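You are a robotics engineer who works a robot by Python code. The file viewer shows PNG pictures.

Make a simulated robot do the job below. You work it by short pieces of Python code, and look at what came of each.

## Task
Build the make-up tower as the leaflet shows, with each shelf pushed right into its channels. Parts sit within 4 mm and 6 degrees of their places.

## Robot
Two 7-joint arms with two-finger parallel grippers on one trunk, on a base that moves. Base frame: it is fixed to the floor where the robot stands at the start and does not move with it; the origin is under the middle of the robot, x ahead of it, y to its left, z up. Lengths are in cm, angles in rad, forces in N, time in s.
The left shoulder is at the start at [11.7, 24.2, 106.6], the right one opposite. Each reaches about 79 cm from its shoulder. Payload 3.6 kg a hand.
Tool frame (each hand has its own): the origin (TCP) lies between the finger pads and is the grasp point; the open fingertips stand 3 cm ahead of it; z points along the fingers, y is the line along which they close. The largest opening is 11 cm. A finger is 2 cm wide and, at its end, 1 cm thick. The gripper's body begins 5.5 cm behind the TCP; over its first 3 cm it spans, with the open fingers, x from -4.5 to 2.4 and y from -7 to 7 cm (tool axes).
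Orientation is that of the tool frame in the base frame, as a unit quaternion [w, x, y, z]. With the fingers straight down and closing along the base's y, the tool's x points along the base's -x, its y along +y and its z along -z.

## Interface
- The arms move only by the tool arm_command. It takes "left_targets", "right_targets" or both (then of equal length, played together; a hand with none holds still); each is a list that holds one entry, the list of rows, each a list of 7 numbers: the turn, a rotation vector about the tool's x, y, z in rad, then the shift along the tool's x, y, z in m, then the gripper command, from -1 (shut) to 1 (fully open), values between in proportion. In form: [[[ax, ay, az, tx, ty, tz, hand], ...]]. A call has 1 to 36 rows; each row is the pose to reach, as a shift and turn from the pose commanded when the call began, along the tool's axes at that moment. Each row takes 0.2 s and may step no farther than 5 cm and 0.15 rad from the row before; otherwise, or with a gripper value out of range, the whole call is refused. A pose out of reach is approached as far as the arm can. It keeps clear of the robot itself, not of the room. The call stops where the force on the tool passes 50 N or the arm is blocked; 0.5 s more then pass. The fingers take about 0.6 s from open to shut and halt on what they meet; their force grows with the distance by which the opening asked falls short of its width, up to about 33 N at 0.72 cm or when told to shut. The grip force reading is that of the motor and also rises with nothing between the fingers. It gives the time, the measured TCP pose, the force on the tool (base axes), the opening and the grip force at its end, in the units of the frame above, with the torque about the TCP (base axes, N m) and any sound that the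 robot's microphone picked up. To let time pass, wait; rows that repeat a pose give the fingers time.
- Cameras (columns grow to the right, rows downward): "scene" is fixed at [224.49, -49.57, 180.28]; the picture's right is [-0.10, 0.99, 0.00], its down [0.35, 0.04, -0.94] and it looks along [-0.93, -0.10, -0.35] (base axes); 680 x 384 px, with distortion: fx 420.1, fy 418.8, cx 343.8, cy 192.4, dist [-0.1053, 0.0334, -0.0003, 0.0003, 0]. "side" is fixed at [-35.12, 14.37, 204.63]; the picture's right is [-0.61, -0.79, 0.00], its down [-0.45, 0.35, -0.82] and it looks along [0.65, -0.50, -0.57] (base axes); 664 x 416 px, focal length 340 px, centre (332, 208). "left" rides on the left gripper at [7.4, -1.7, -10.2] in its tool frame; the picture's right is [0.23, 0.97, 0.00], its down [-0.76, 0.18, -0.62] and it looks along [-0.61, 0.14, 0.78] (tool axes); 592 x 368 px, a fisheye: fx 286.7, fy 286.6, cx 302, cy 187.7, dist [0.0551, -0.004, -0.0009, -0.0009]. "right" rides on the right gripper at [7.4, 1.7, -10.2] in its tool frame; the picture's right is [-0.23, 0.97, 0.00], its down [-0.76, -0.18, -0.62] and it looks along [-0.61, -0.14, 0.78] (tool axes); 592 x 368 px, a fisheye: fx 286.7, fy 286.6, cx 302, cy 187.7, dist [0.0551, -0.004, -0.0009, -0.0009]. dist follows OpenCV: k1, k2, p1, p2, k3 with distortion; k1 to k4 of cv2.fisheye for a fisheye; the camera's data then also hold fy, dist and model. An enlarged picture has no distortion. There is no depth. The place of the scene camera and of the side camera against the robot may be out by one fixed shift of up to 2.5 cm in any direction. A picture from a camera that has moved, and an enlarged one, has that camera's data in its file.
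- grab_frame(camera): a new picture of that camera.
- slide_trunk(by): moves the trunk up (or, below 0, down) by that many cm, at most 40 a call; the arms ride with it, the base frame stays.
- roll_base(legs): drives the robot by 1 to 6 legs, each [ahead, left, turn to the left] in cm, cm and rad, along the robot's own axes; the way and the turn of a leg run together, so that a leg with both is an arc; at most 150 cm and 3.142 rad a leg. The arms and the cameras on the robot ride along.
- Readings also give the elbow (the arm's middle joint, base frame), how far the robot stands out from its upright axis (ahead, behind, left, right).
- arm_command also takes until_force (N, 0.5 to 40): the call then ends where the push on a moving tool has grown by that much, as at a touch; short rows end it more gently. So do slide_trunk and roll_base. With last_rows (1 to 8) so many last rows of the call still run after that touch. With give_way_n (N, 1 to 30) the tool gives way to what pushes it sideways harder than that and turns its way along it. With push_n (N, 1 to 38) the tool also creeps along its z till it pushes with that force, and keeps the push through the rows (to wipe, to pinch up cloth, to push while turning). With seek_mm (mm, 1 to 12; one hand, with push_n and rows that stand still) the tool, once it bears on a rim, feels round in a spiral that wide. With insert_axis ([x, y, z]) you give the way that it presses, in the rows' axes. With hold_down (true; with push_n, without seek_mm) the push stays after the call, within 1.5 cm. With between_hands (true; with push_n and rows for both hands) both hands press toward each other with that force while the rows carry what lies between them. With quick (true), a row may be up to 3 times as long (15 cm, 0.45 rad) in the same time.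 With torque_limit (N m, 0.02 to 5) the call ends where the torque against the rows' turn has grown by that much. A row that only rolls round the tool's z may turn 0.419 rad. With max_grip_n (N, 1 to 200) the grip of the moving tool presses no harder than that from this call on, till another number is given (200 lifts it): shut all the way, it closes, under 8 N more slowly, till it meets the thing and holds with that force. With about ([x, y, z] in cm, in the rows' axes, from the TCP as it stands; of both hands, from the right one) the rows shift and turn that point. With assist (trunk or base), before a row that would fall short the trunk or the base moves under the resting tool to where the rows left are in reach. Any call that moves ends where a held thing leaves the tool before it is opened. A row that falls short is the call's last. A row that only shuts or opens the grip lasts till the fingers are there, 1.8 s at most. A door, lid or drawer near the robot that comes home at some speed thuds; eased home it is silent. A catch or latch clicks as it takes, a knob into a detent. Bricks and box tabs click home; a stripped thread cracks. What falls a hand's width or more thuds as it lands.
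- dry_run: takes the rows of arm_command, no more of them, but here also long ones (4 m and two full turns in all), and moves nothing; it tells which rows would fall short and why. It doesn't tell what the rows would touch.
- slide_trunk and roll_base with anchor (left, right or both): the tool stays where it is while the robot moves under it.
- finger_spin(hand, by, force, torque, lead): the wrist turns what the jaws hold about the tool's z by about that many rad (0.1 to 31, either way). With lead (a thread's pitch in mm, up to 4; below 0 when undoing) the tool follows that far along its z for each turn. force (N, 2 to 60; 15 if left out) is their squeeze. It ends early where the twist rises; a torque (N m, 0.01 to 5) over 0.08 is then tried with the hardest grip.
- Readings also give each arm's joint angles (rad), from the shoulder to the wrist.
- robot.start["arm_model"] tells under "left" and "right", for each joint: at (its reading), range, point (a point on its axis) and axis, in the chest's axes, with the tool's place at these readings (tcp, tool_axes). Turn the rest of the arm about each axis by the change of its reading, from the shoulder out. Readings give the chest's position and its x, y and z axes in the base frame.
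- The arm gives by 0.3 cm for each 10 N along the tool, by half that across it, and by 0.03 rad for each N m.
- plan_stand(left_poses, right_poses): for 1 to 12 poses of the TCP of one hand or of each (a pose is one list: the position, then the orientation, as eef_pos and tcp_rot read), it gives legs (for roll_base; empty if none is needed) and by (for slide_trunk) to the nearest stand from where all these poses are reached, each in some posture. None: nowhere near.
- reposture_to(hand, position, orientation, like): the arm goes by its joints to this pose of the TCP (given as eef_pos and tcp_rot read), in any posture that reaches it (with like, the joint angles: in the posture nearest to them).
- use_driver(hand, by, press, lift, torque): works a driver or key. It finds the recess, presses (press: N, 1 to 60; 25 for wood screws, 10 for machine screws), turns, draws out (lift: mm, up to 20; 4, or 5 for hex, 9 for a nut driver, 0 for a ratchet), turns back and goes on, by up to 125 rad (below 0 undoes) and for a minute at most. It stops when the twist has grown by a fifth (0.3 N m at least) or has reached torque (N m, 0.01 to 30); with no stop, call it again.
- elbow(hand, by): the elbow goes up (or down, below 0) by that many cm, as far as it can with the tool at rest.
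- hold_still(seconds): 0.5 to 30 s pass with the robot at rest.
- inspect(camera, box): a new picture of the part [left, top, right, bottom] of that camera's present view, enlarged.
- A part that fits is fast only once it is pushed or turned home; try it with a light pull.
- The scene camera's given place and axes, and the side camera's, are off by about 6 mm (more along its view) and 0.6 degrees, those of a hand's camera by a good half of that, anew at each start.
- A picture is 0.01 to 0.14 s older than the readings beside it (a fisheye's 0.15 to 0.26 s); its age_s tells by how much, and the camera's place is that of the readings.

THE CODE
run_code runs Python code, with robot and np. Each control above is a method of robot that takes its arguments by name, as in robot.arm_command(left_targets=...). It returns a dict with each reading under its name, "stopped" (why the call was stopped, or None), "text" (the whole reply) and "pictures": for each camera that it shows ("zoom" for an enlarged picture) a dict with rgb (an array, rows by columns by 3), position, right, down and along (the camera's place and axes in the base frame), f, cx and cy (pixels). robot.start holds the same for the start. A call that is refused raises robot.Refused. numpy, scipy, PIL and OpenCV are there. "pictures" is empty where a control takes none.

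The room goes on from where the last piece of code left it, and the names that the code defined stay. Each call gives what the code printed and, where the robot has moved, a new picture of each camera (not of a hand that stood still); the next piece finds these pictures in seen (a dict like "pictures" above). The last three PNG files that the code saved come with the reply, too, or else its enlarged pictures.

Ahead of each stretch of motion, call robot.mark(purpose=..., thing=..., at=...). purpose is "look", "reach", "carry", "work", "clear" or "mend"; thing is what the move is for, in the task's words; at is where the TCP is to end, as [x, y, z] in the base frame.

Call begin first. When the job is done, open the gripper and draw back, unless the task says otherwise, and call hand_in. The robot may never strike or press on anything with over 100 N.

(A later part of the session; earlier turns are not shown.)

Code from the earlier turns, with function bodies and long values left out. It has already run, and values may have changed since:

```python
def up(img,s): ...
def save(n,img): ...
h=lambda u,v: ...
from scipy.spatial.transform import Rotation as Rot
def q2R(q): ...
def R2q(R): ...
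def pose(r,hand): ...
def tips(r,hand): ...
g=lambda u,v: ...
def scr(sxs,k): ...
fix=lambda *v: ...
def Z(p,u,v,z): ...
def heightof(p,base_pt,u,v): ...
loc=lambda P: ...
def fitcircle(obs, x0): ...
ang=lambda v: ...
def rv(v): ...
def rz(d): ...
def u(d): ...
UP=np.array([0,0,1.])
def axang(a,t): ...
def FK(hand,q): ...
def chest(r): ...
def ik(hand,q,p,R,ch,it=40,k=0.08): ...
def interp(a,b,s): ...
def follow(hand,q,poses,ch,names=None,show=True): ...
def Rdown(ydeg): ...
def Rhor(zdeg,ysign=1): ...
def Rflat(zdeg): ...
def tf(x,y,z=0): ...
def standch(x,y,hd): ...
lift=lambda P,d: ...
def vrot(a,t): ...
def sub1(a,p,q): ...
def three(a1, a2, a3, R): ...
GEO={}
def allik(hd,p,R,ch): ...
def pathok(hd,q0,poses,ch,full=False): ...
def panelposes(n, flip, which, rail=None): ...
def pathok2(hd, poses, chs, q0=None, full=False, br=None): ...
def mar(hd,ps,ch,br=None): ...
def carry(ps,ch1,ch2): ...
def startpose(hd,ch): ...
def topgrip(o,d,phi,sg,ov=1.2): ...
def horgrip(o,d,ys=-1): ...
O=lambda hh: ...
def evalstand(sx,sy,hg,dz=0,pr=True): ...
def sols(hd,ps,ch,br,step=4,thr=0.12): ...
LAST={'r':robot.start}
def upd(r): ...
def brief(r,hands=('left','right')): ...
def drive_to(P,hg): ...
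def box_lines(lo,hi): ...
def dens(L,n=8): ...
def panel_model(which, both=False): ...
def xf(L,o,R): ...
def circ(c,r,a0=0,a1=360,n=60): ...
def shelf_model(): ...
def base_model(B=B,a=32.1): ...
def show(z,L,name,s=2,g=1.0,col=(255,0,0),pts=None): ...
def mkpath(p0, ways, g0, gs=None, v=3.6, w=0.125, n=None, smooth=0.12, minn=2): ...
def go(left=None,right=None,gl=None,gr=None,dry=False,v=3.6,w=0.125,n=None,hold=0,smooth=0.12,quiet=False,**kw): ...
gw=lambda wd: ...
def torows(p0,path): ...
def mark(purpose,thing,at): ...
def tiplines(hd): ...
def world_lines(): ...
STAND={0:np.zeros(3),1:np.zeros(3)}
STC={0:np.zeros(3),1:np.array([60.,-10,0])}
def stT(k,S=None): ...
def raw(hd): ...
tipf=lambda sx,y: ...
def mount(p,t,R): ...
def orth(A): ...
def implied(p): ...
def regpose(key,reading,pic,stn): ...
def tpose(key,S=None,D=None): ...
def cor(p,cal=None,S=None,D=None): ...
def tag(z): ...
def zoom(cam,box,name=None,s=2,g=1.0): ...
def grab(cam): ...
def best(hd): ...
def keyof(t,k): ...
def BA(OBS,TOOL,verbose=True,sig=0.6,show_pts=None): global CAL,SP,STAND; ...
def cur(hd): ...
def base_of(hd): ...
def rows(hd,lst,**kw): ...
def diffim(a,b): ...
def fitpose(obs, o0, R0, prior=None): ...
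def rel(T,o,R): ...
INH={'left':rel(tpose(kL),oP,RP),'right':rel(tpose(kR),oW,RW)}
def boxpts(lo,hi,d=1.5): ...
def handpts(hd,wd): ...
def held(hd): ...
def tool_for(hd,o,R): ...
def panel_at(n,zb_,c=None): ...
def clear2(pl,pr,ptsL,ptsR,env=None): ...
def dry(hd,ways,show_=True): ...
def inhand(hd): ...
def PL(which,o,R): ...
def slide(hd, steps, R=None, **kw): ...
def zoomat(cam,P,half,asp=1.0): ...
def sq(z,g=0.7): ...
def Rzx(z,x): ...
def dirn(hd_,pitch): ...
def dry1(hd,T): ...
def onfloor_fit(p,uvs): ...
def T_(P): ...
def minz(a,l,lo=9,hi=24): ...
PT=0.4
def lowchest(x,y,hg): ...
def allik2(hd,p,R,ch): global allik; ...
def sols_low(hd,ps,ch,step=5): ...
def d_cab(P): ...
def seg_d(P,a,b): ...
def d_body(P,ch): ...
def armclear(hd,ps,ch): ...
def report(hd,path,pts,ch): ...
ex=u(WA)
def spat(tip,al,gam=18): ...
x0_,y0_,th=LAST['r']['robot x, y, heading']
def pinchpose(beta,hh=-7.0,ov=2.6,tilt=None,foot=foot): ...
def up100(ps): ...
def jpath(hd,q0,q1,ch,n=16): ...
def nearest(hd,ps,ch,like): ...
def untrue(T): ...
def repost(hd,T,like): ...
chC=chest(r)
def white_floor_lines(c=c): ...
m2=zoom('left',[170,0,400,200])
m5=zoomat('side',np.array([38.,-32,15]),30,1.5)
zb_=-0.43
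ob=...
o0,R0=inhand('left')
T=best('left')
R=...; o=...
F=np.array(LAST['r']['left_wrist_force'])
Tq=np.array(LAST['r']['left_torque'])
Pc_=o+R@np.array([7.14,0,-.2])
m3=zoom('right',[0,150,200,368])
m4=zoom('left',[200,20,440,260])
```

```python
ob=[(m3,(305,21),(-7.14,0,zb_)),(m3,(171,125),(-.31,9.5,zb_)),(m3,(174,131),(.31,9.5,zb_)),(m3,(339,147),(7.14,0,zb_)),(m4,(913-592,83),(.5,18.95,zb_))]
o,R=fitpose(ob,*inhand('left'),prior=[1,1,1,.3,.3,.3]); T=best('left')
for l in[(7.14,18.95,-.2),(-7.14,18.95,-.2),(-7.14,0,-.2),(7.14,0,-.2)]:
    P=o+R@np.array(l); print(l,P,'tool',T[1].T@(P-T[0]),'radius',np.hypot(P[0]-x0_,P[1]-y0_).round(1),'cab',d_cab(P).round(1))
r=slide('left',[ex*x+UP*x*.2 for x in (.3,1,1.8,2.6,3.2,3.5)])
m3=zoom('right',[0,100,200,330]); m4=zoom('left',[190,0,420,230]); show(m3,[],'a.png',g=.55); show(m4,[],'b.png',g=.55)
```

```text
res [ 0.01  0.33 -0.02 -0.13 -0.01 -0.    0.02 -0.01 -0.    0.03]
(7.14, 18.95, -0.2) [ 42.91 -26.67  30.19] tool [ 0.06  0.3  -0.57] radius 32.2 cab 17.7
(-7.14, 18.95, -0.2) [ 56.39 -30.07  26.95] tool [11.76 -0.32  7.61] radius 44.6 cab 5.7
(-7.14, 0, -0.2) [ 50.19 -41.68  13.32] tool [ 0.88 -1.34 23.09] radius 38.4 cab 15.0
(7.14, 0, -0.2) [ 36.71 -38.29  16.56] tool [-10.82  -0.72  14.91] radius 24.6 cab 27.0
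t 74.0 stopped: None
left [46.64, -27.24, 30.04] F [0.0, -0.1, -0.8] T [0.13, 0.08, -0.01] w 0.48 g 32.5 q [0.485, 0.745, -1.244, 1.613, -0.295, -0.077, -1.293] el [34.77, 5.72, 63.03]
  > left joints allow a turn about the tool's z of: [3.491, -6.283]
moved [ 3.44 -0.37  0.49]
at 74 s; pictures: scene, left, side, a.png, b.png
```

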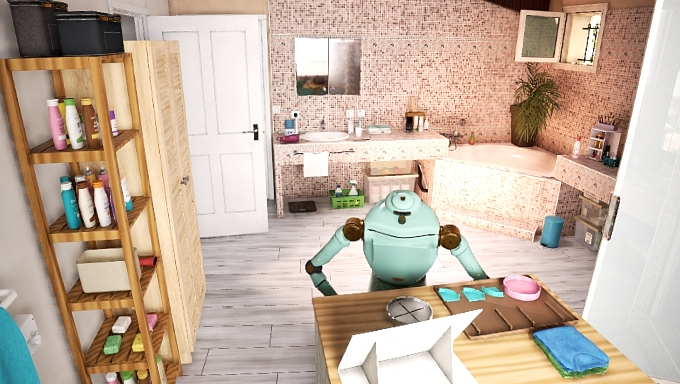

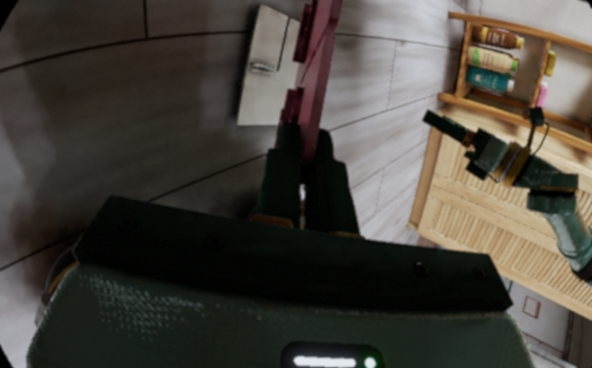

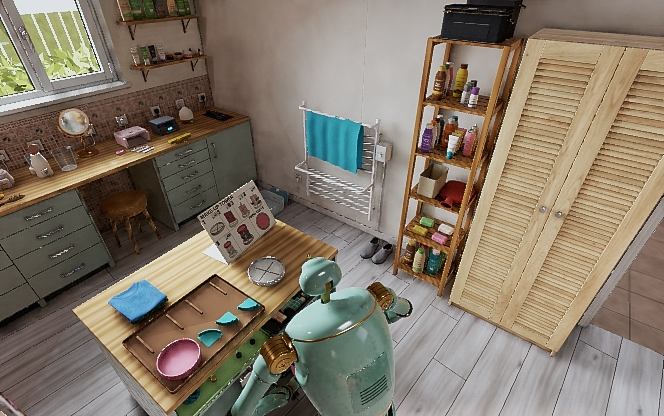

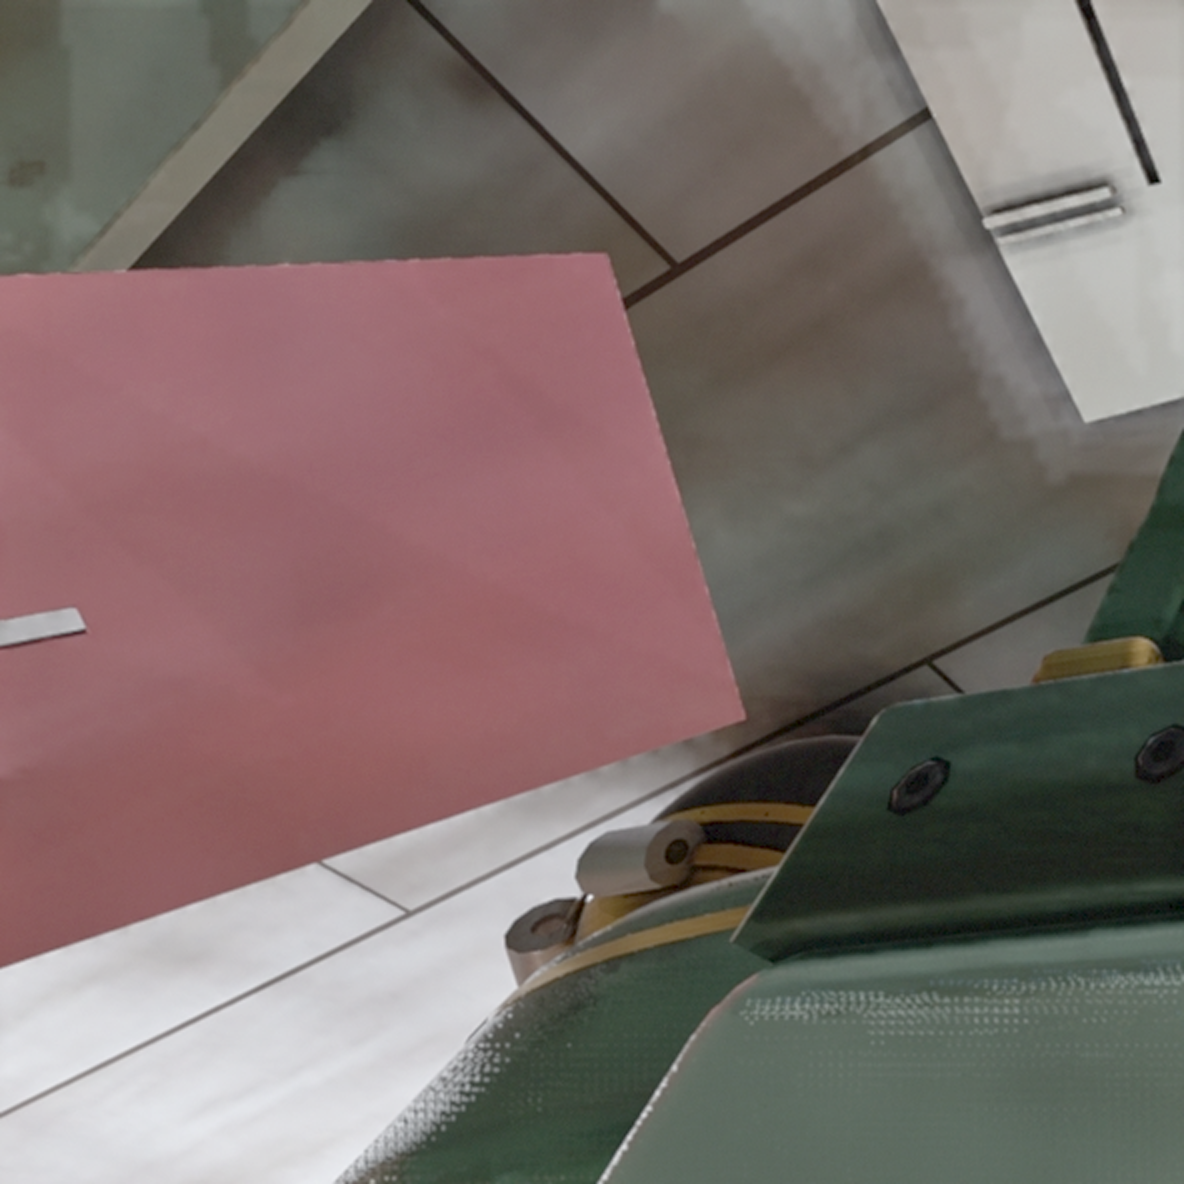

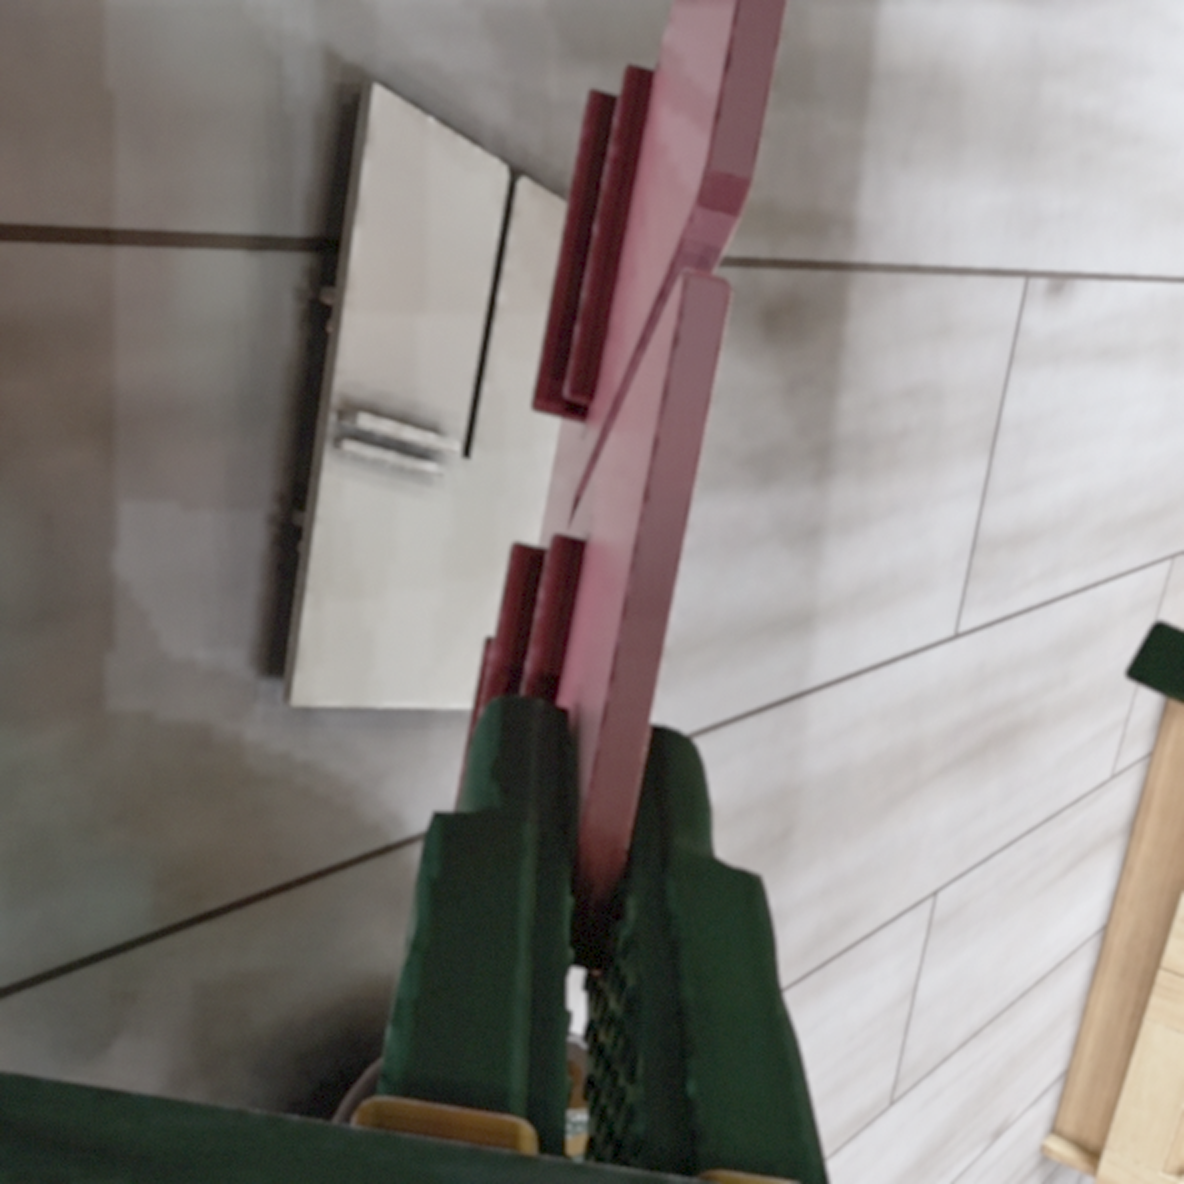

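```python
import inspect as _i
pl=grab('left'); pr=grab('right'); ps=grab('side'); pc=grab('scene')
print(type(pl), pl.keys())
print(best('left')); print(best('right'))
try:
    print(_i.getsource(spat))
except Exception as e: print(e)
save(up(pl['rgb'],2),'a.png') if False else None
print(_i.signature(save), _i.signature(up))
```

```text
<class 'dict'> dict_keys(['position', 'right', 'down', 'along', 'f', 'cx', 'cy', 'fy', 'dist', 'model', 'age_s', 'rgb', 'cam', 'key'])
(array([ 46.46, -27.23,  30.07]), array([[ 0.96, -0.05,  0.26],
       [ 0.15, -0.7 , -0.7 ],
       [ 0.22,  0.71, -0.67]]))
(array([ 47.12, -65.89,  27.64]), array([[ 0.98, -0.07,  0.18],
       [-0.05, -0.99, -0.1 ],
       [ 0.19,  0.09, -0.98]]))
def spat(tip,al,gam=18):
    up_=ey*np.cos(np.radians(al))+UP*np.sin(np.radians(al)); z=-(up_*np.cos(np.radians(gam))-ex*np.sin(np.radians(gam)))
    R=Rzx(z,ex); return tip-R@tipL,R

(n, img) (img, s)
at 74 s; pictures: none, as the robot has not moved
```

```python
o,R=inhand('left'); L=PL('pink',o,R)
show(pr,L+white_floor_lines(),'a.png',s=2,g=0.8)
show(pl,L+white_floor_lines(),'b.png',s=2,g=0.8)
print(o,R,PT)
```

```text
[ 45.79 -41.51  15.85] [[-0.92  0.38  0.06]
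 [ 0.31  0.64  0.7 ]
 [ 0.23  0.67 -0.71]] 0.4
at 74 s; pictures: a.png, b.png
```

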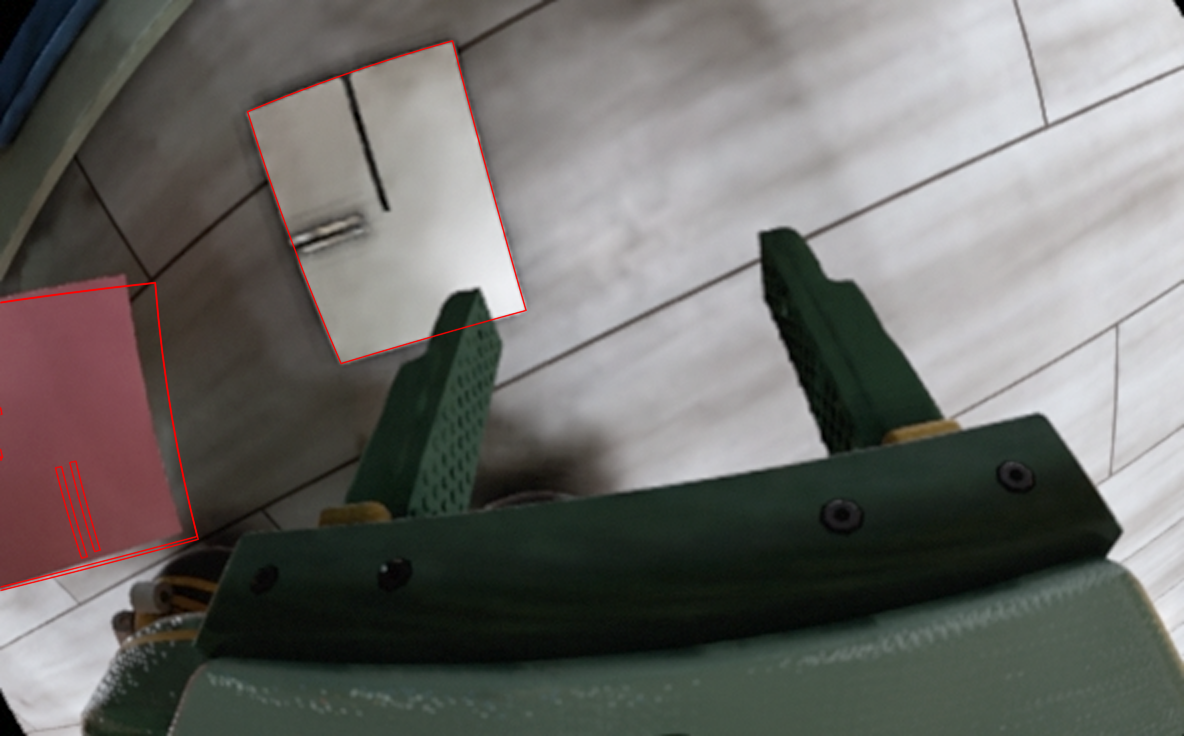

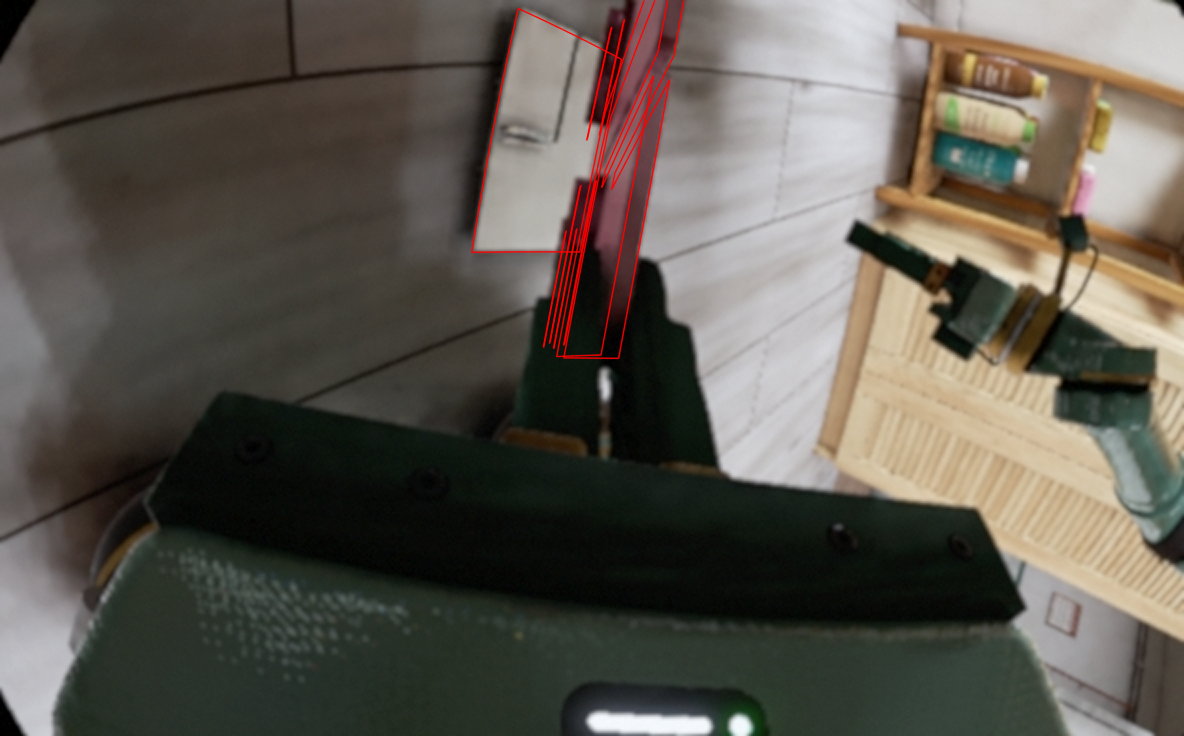

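```python
za=zoom('right',[0,110,140,320]); show(za,L,'a.png',s=2,g=0.7)
zb=zoom('left',[250,0,370,190]); show(zb,[],'b.png',s=2,g=0.6)
save('c.png',np.vstack([up(ps['rgb'],2)[:, :1328], up(pc['rgb'],2)[:, :1328]]))
print(za['rgb'].shape, zb['rgb'].shape)
```

```text
(592, 592, 3) (592, 592, 3)
at 74 s; pictures: a.png, b.png, c.png
```

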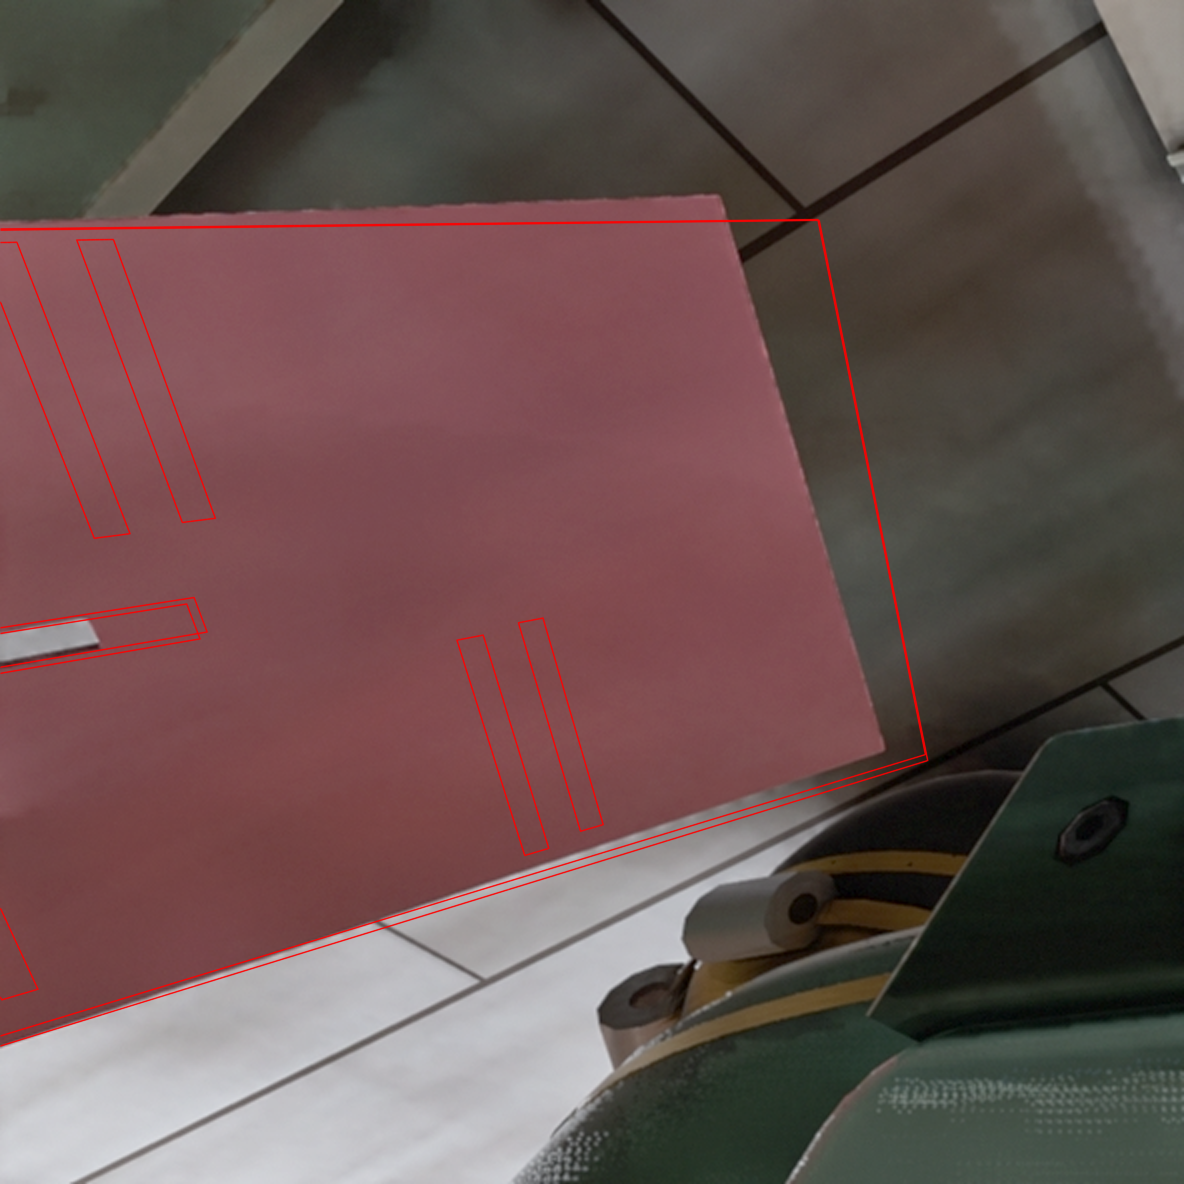

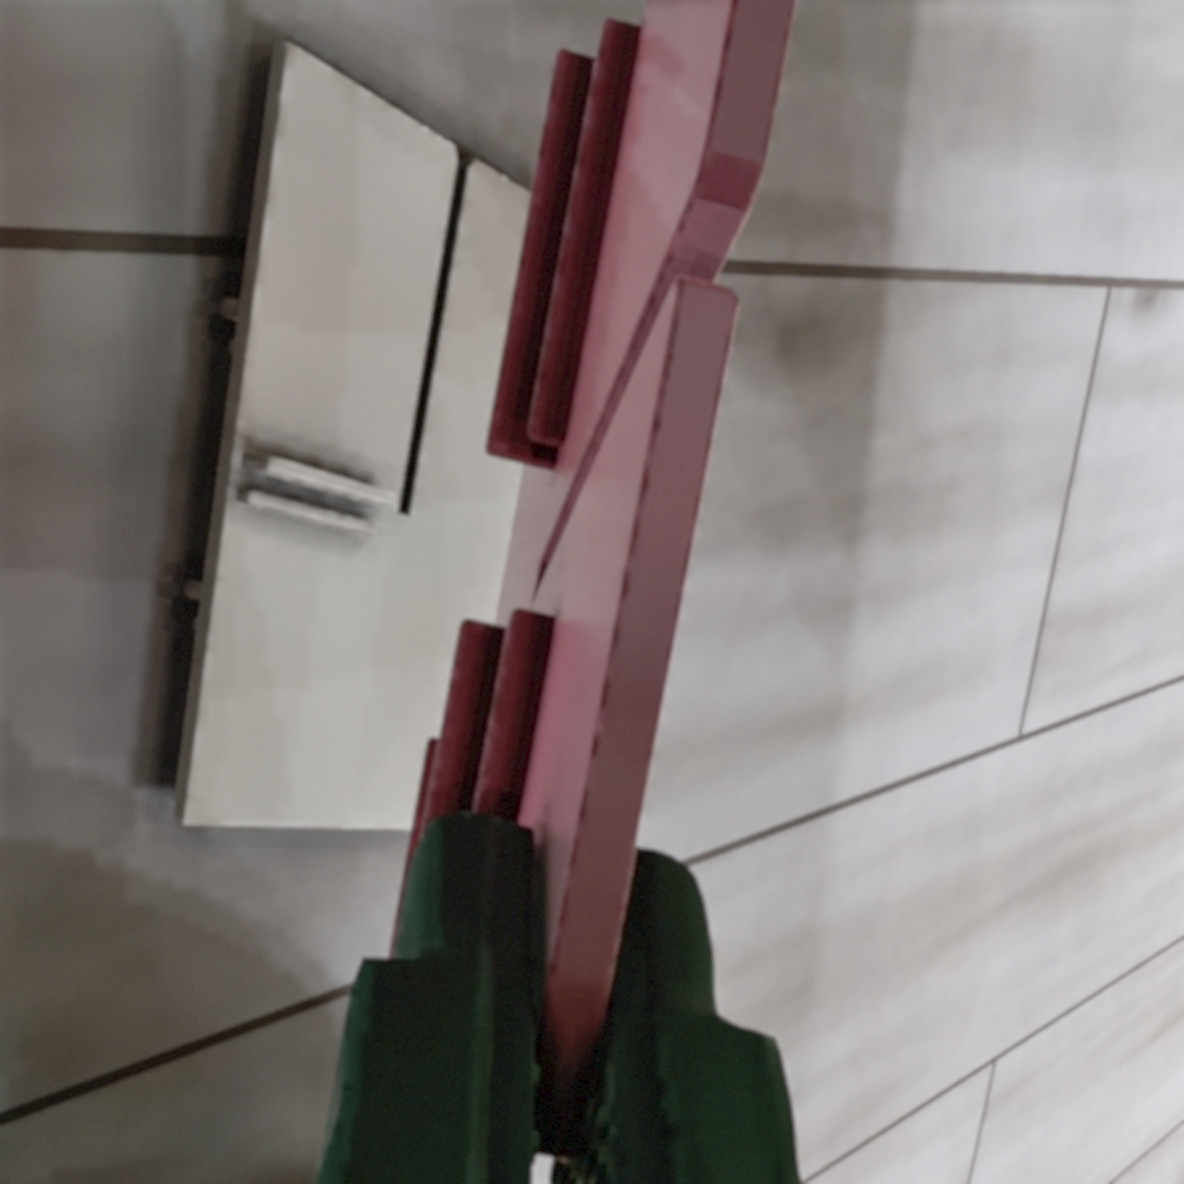

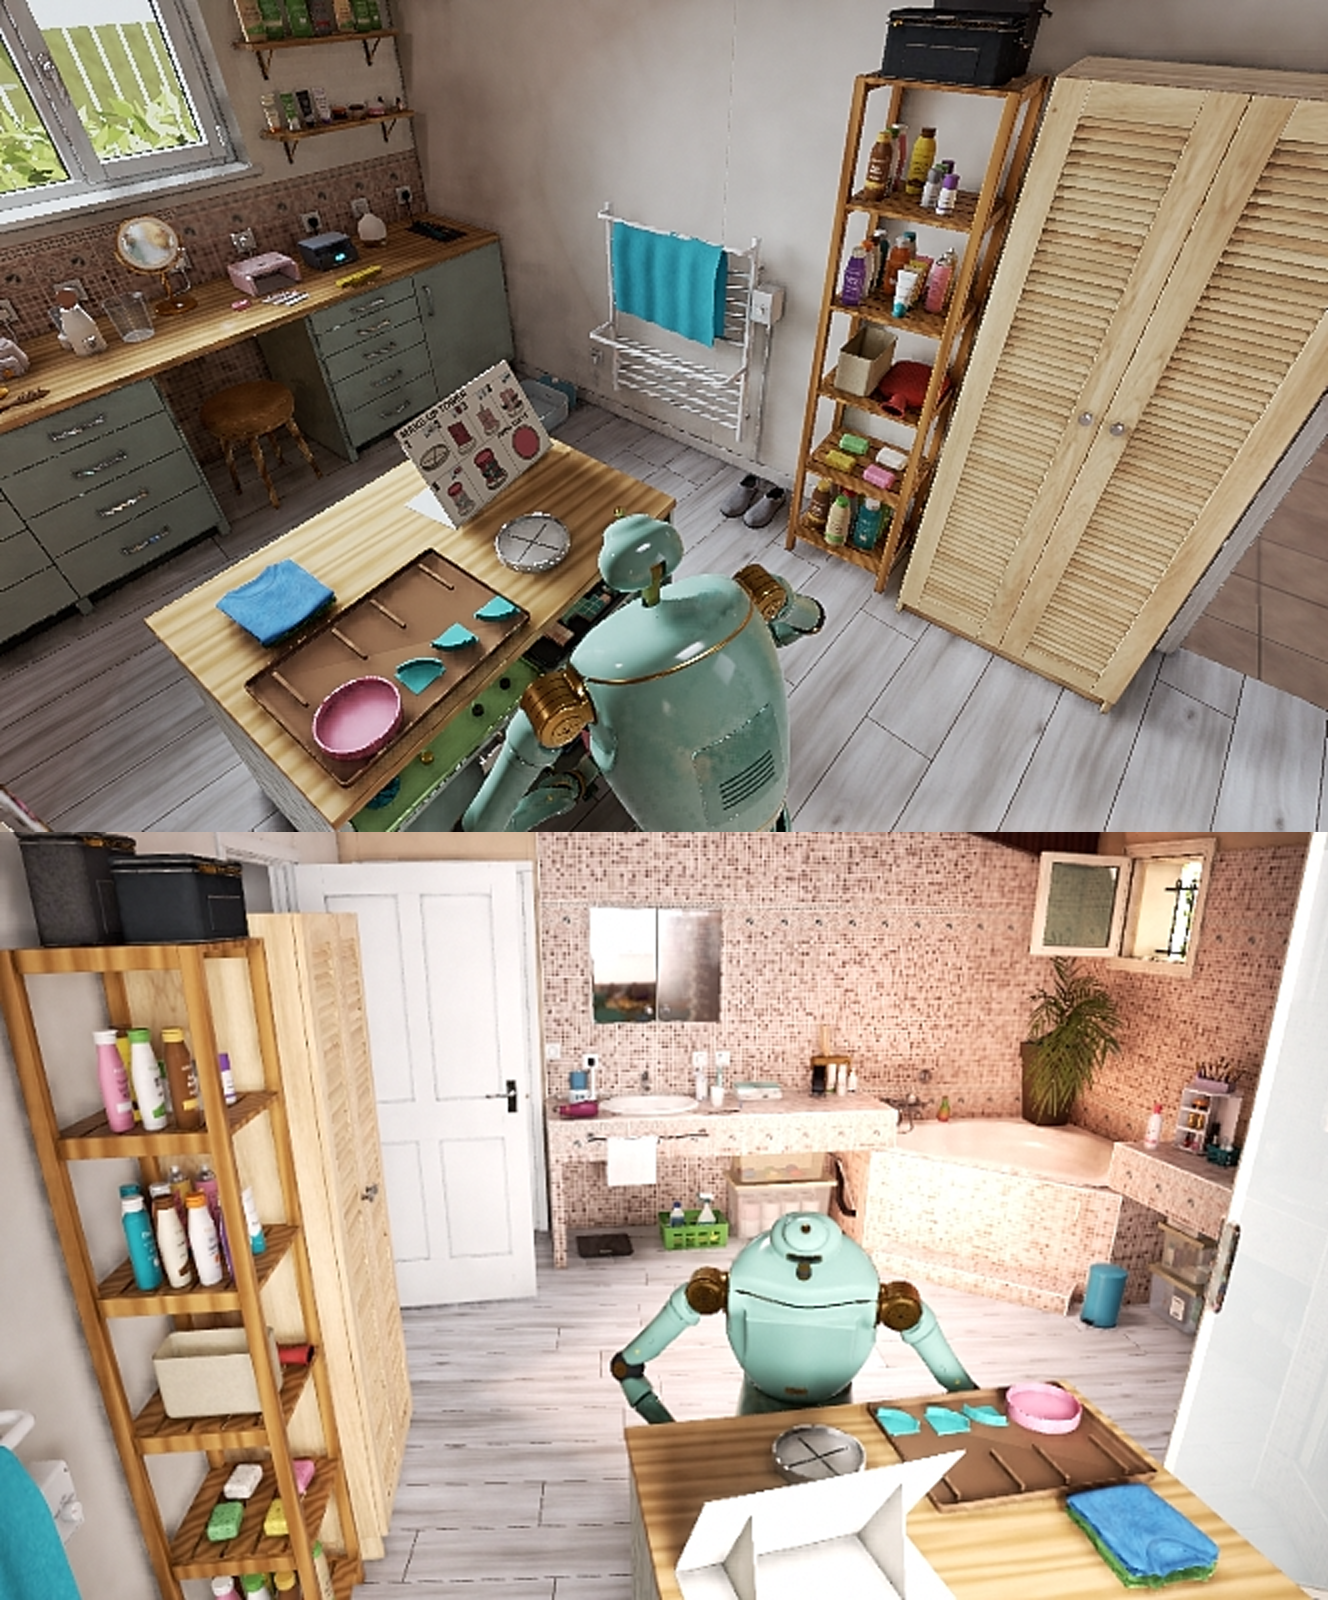

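```python
TL=best('left')
obs=[(za,h(720,196),(-7.14,0,-PT)),(za,h(885,748),(7.14,0,-PT)),(za,h(89,619),(-.31,9.5,-PT)),(za,h(100,647),(.31,9.5,-PT)),
     (zb,h(678,284),(0.5,18.95,0)),(zb,h(737,294),(0.5,18.95,-PT)),(zb,h(706,152),(-0.5,18.95,0)),(zb,h(762,163),(-0.5,18.95,-PT)),
     (zb,h(488,450),(-1.6,9.61,.95)),(zb,h(560,52),(-6.9,9.61,.95)),(zb,h(607,20),(-6.9,10.41,.53)),(zb,h(529,436),(-1.6,10.41,.53)),
     (zb,h(464,621),(1.6,13.11,.95)),(zb,h(514,611),(1.6,13.91,.53))]
o2,R2=fitpose(obs,o,R)
I2=rel(TL,o2,R2); print(I2)
for nm,l in dict(pin=(7.14,18.95,-PT/2),far=(-7.14,18.95,-PT/2),tip=(-7.14,0,-PT/2),near=(7.14,0,-PT/2)).items(): print(nm,I2[0]+I2[1]@np.array(l), o2+R2@np.array(l))
show(za,PL('pink',o2,R2),'a.png',g=0.7); show(zb,PL('pink',o2,R2),'b.png',g=0.6)
```

```text
res [ 0.24  0.07  0.01  0.03 -0.18 -0.14 -0.   -0.02  0.04  0.04 -0.04  0.08  0.02  0.01 -0.03  0.05  0.01  0.03  0.08 -0.08 -0.01 -0.06 -0.04  0.
  0.01 -0.02 -0.05 -0.03]
(array([-4.78, -0.33, 18.73]), array([[-0.82,  0.57,  0.01],
       [-0.01,  0.01, -1.  ],
       [-0.57, -0.82, -0.  ]]))
pin [ 0.07 -0.06 -0.93] [ 46.29 -26.54  30.66]
far [11.83  0.05  7.16] [ 59.72 -30.51  27.91]
tip [ 1.1  -0.07 22.78] [ 53.41 -42.88  15.01]
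near [-10.67  -0.18  14.69] [ 39.98 -38.9   17.77]
at 74 s; pictures: a.png, b.png
```

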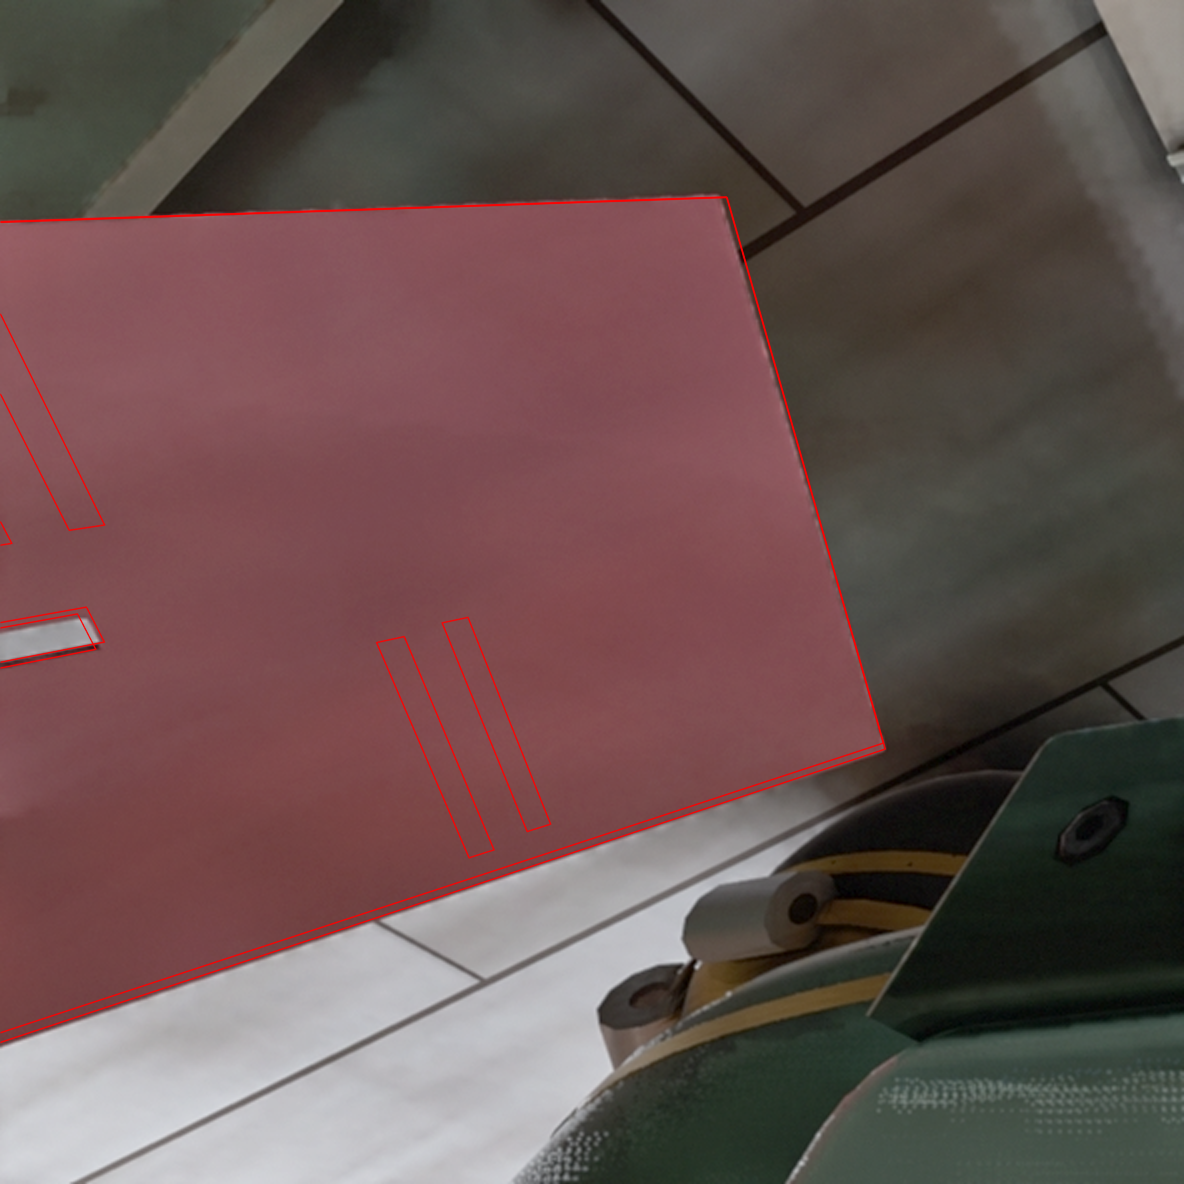

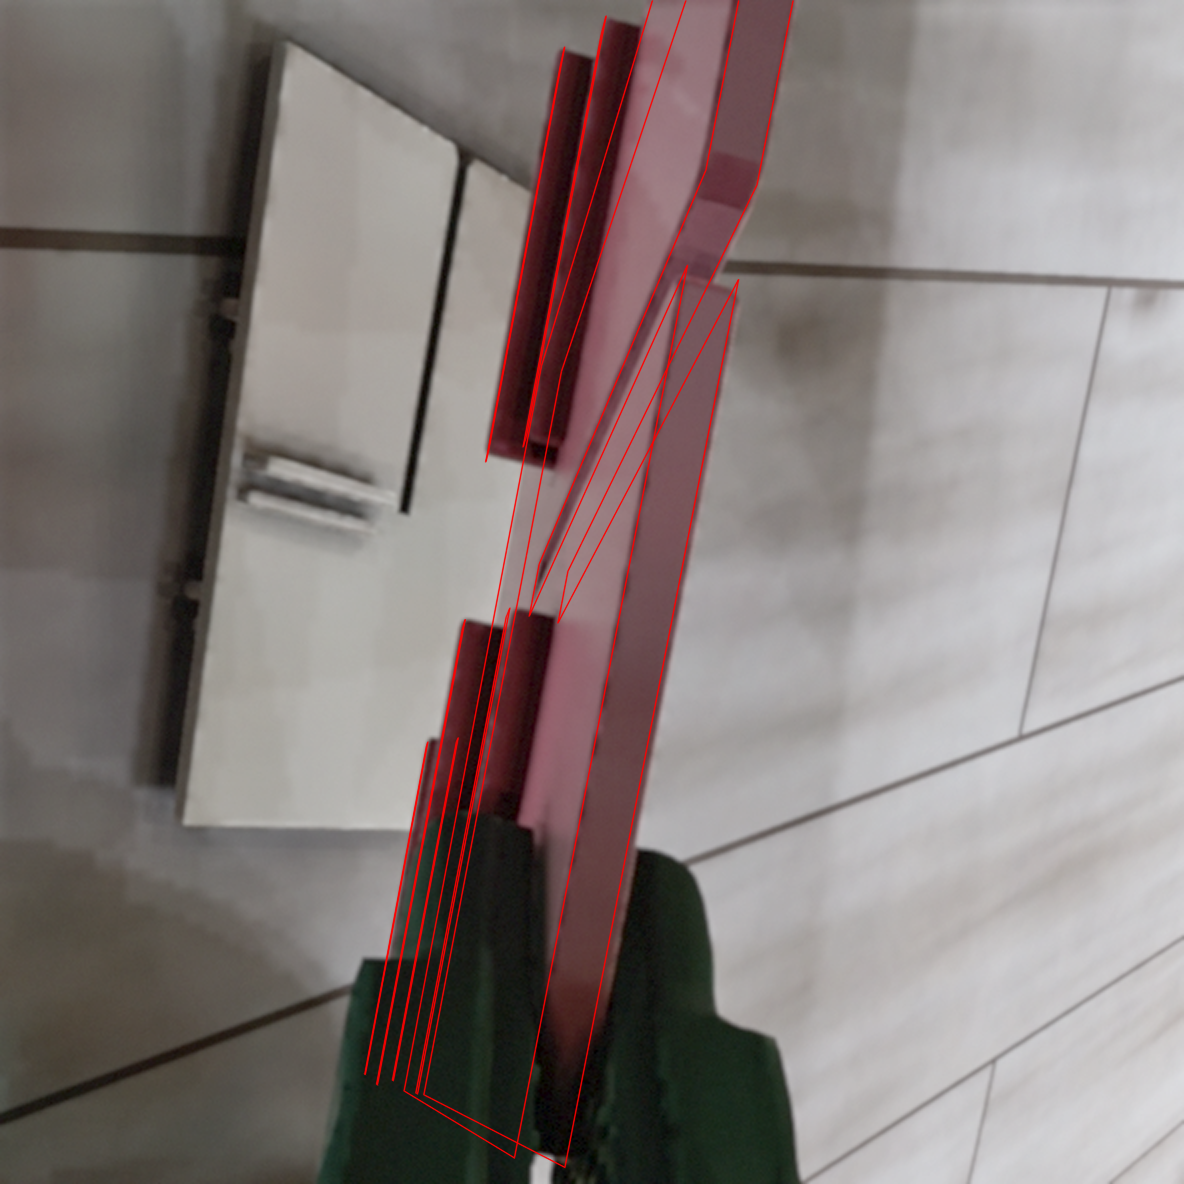

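```python
INH['left']=I2; tipL=I2[0]+I2[1]@np.array([-7.14,0,-PT/2]); print(tipL)
for hd in('left','right'):
    A,P,at,lim,tt,dd,T0,tcp=GEO[hd]; print(hd); print(np.c_[A,P,at,lim]); print(dd[0],dd[-1],tcp)
print(LAST['r']['text'])
print(STAND, STC, chC)
```

```text
[ 1.1  -0.07 22.78]
left
[[ 0.   -1.    0.    1.93 17.38  0.01  2.6  -1.15  2.97]
 [-0.86  0.    0.52  1.93 24.18  0.01  0.49 -0.4   2.57]
 [-0.46 -0.47 -0.76  6.2  28.56  7.09 -1.62 -2.57  2.57]
 [ 0.84  0.04 -0.53 16.99 36.21 24.72  2.14  0.03  2.51]
 [ 0.01  1.    0.09 18.47 26.79 26.35  2.86 -2.86  2.86]
 [-0.83  0.48  0.29 18.28  7.29 24.6  -1.8  -2.86  2.86]
 [-0.27  0.    0.96 19.77  7.29 19.31  2.17 -3.    3.  ]]
60.28757714866833 24.197629159720766 [23.44  7.29  6.31]
right
[[  0.    -1.     0.     1.93 -17.36   0.02   2.4   -1.15   2.97]
 [  0.74  -0.    -0.68   1.93 -24.16   0.02   1.01  -0.4    2.57]
 [  0.36  -0.85   0.39   5.32 -32.07   3.69  -1.49  -2.57   2.57]
 [ -0.78  -0.04   0.62  14.72 -48.98  14.24   2.09   0.03   2.51]
 [  0.26   0.88   0.39  18.8  -42.24  19.84  -1.94  -2.86   2.86]
 [ -0.08   0.84  -0.54  23.97 -25.    27.56   2.41  -2.86   2.86]
 [  0.27   0.    -0.96  25.46 -25.    22.26  -2.88  -3.     3.  ]]
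60.282706148887996 24.191664659565834 [ 29.12 -25.     9.27]
time_s: 74.0
left_eef_pos: [46.64, -27.24, 30.04]
left_tcp_rot: [0.385, 0.913, 0.025, 0.13]
left_wrist_force: [0.0, -0.1, -0.8]
left_torque: [0.13, 0.08, -0.01]
left_gripper_width: 0.48
left_grasp_force: 32.5
left_joint angles: [0.485, 0.745, -1.244, 1.613, -0.295, -0.077, -1.293]
left_elbow: [34.77, 5.72, 63.03]
right_eef_pos: [47.11, -65.92, 27.67]
right_tcp_rot: [0.049, 0.994, -0.033, 0.092]
right_wrist_force: [0.6, 0.1, 0.3]
right_torque: [0.0, 0.01, 0.01]
right_gripper_width: 7.01
right_grasp_force: 0.0
right_joint angles: [0.571, 0.81, -1.187, 1.716, 0.435, -1.164, -1.6]
right_elbow: [30.84, -82.45, 64.4]
left joints allow a turn about the tool's z of: [3.491, -6.283]
trunk travel left (down, up): [0.0, 76.3]
robot x, y, heading: [12.19, -36.21, -0.073]
stands out: [44.8, 29.2, 50.7, 52.4]
chest position: [30.54, -37.47, 88.92]
chest axes: [[0.8559, -0.0591, -0.5137], [0.0689, 0.9976, 0.0], [0.5125, -0.0354, 0.858]]
{0: array([0., 0., 0.]), 1: array([-0.03,  0.07, -0.  ]), 2: array([-0.04, -0.05,  0.  ]), 3: array([-0.1 ,  0.06,  0.  ])} {0: array([0., 0., 0.]), 1: array([ 60., -10.,   0.]), 2: array([ 70., -30.,   0.]), 3: array([ 70., -30.,   0.])} (array([ 30.56, -37.45,  88.92]), array([[ 0.86,  0.07,  0.51],
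       [-0.06,  1.  , -0.04],
       [-0.51, -0.  ,  0.86]]))
at 74 s; pictures: none, as the robot has not moved
```

```python
print([l for l in robot.start['text'].split('\n') if 'stands' in l or 'robot x' in l])
c0=np.array([12.19,-36.21])
for uv in [(1020,772),(940,777),(850,810),(775,868),(690,920),(600,1020),(890,935),(750,985),(520,1175)]:
    print(uv,[ (Z(za,*uv,z)[:2].round(1).tolist(), round(float(np.linalg.norm(Z(za,*uv,z)[:2]-c0)),1)) for z in(0,6,12)])
zc=zoom('right',[0,200,200,368]); show(zc,[circ(np.r_[c0,z],25) for z in (0,)],'a.png',g=0.7)
zd=zoom('left',[0,150,200,368]); show(zd,[circ(np.r_[c0,z],25) for z in (0,)],'b.png',g=0.6)
```

```text
['robot x, y, heading: [-0.06, 0.12, 0.002]', 'stands out: [45.8, 27.0, 42.0, 55.5]']
(1020, 772) [([25.8, -20.6], 20.7), ([29.9, -27.7], 19.7), ([34.1, -34.8], 21.9)]
(940, 777) [([26.8, -16.7], 24.3), ([30.8, -24.4], 22.0), ([34.7, -32.1], 22.9)]
(850, 810) [([26.3, -11.2], 28.7), ([30.4, -19.8], 24.5), ([34.4, -28.3], 23.6)]
(775, 868) [([24.0, -4.9], 33.5), ([28.4, -14.4], 27.2), ([32.8, -24.0], 24.0)]
(690, 920) [([22.2, 1.9], 39.4), ([26.9, -8.7], 31.2), ([31.6, -19.3], 25.8)]
(600, 1020) [([17.0, 12.5], 49.0), ([22.5, 0.3], 37.9), ([28.0, -11.9], 29.0)]
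(890, 935) [([17.7, -6.8], 29.9), ([23.0, -16.1], 22.9), ([28.4, -25.3], 19.6)]
(750, 985) [([16.7, 2.9], 39.3), ([22.2, -7.9], 30.1), ([27.8, -18.6], 23.5)]
(520, 1175) [([6.3, 28.6], 65.0), ([13.4, 13.8], 50.1), ([20.6, -0.9], 36.3)]
at 74 s; pictures: a.png, b.png
```

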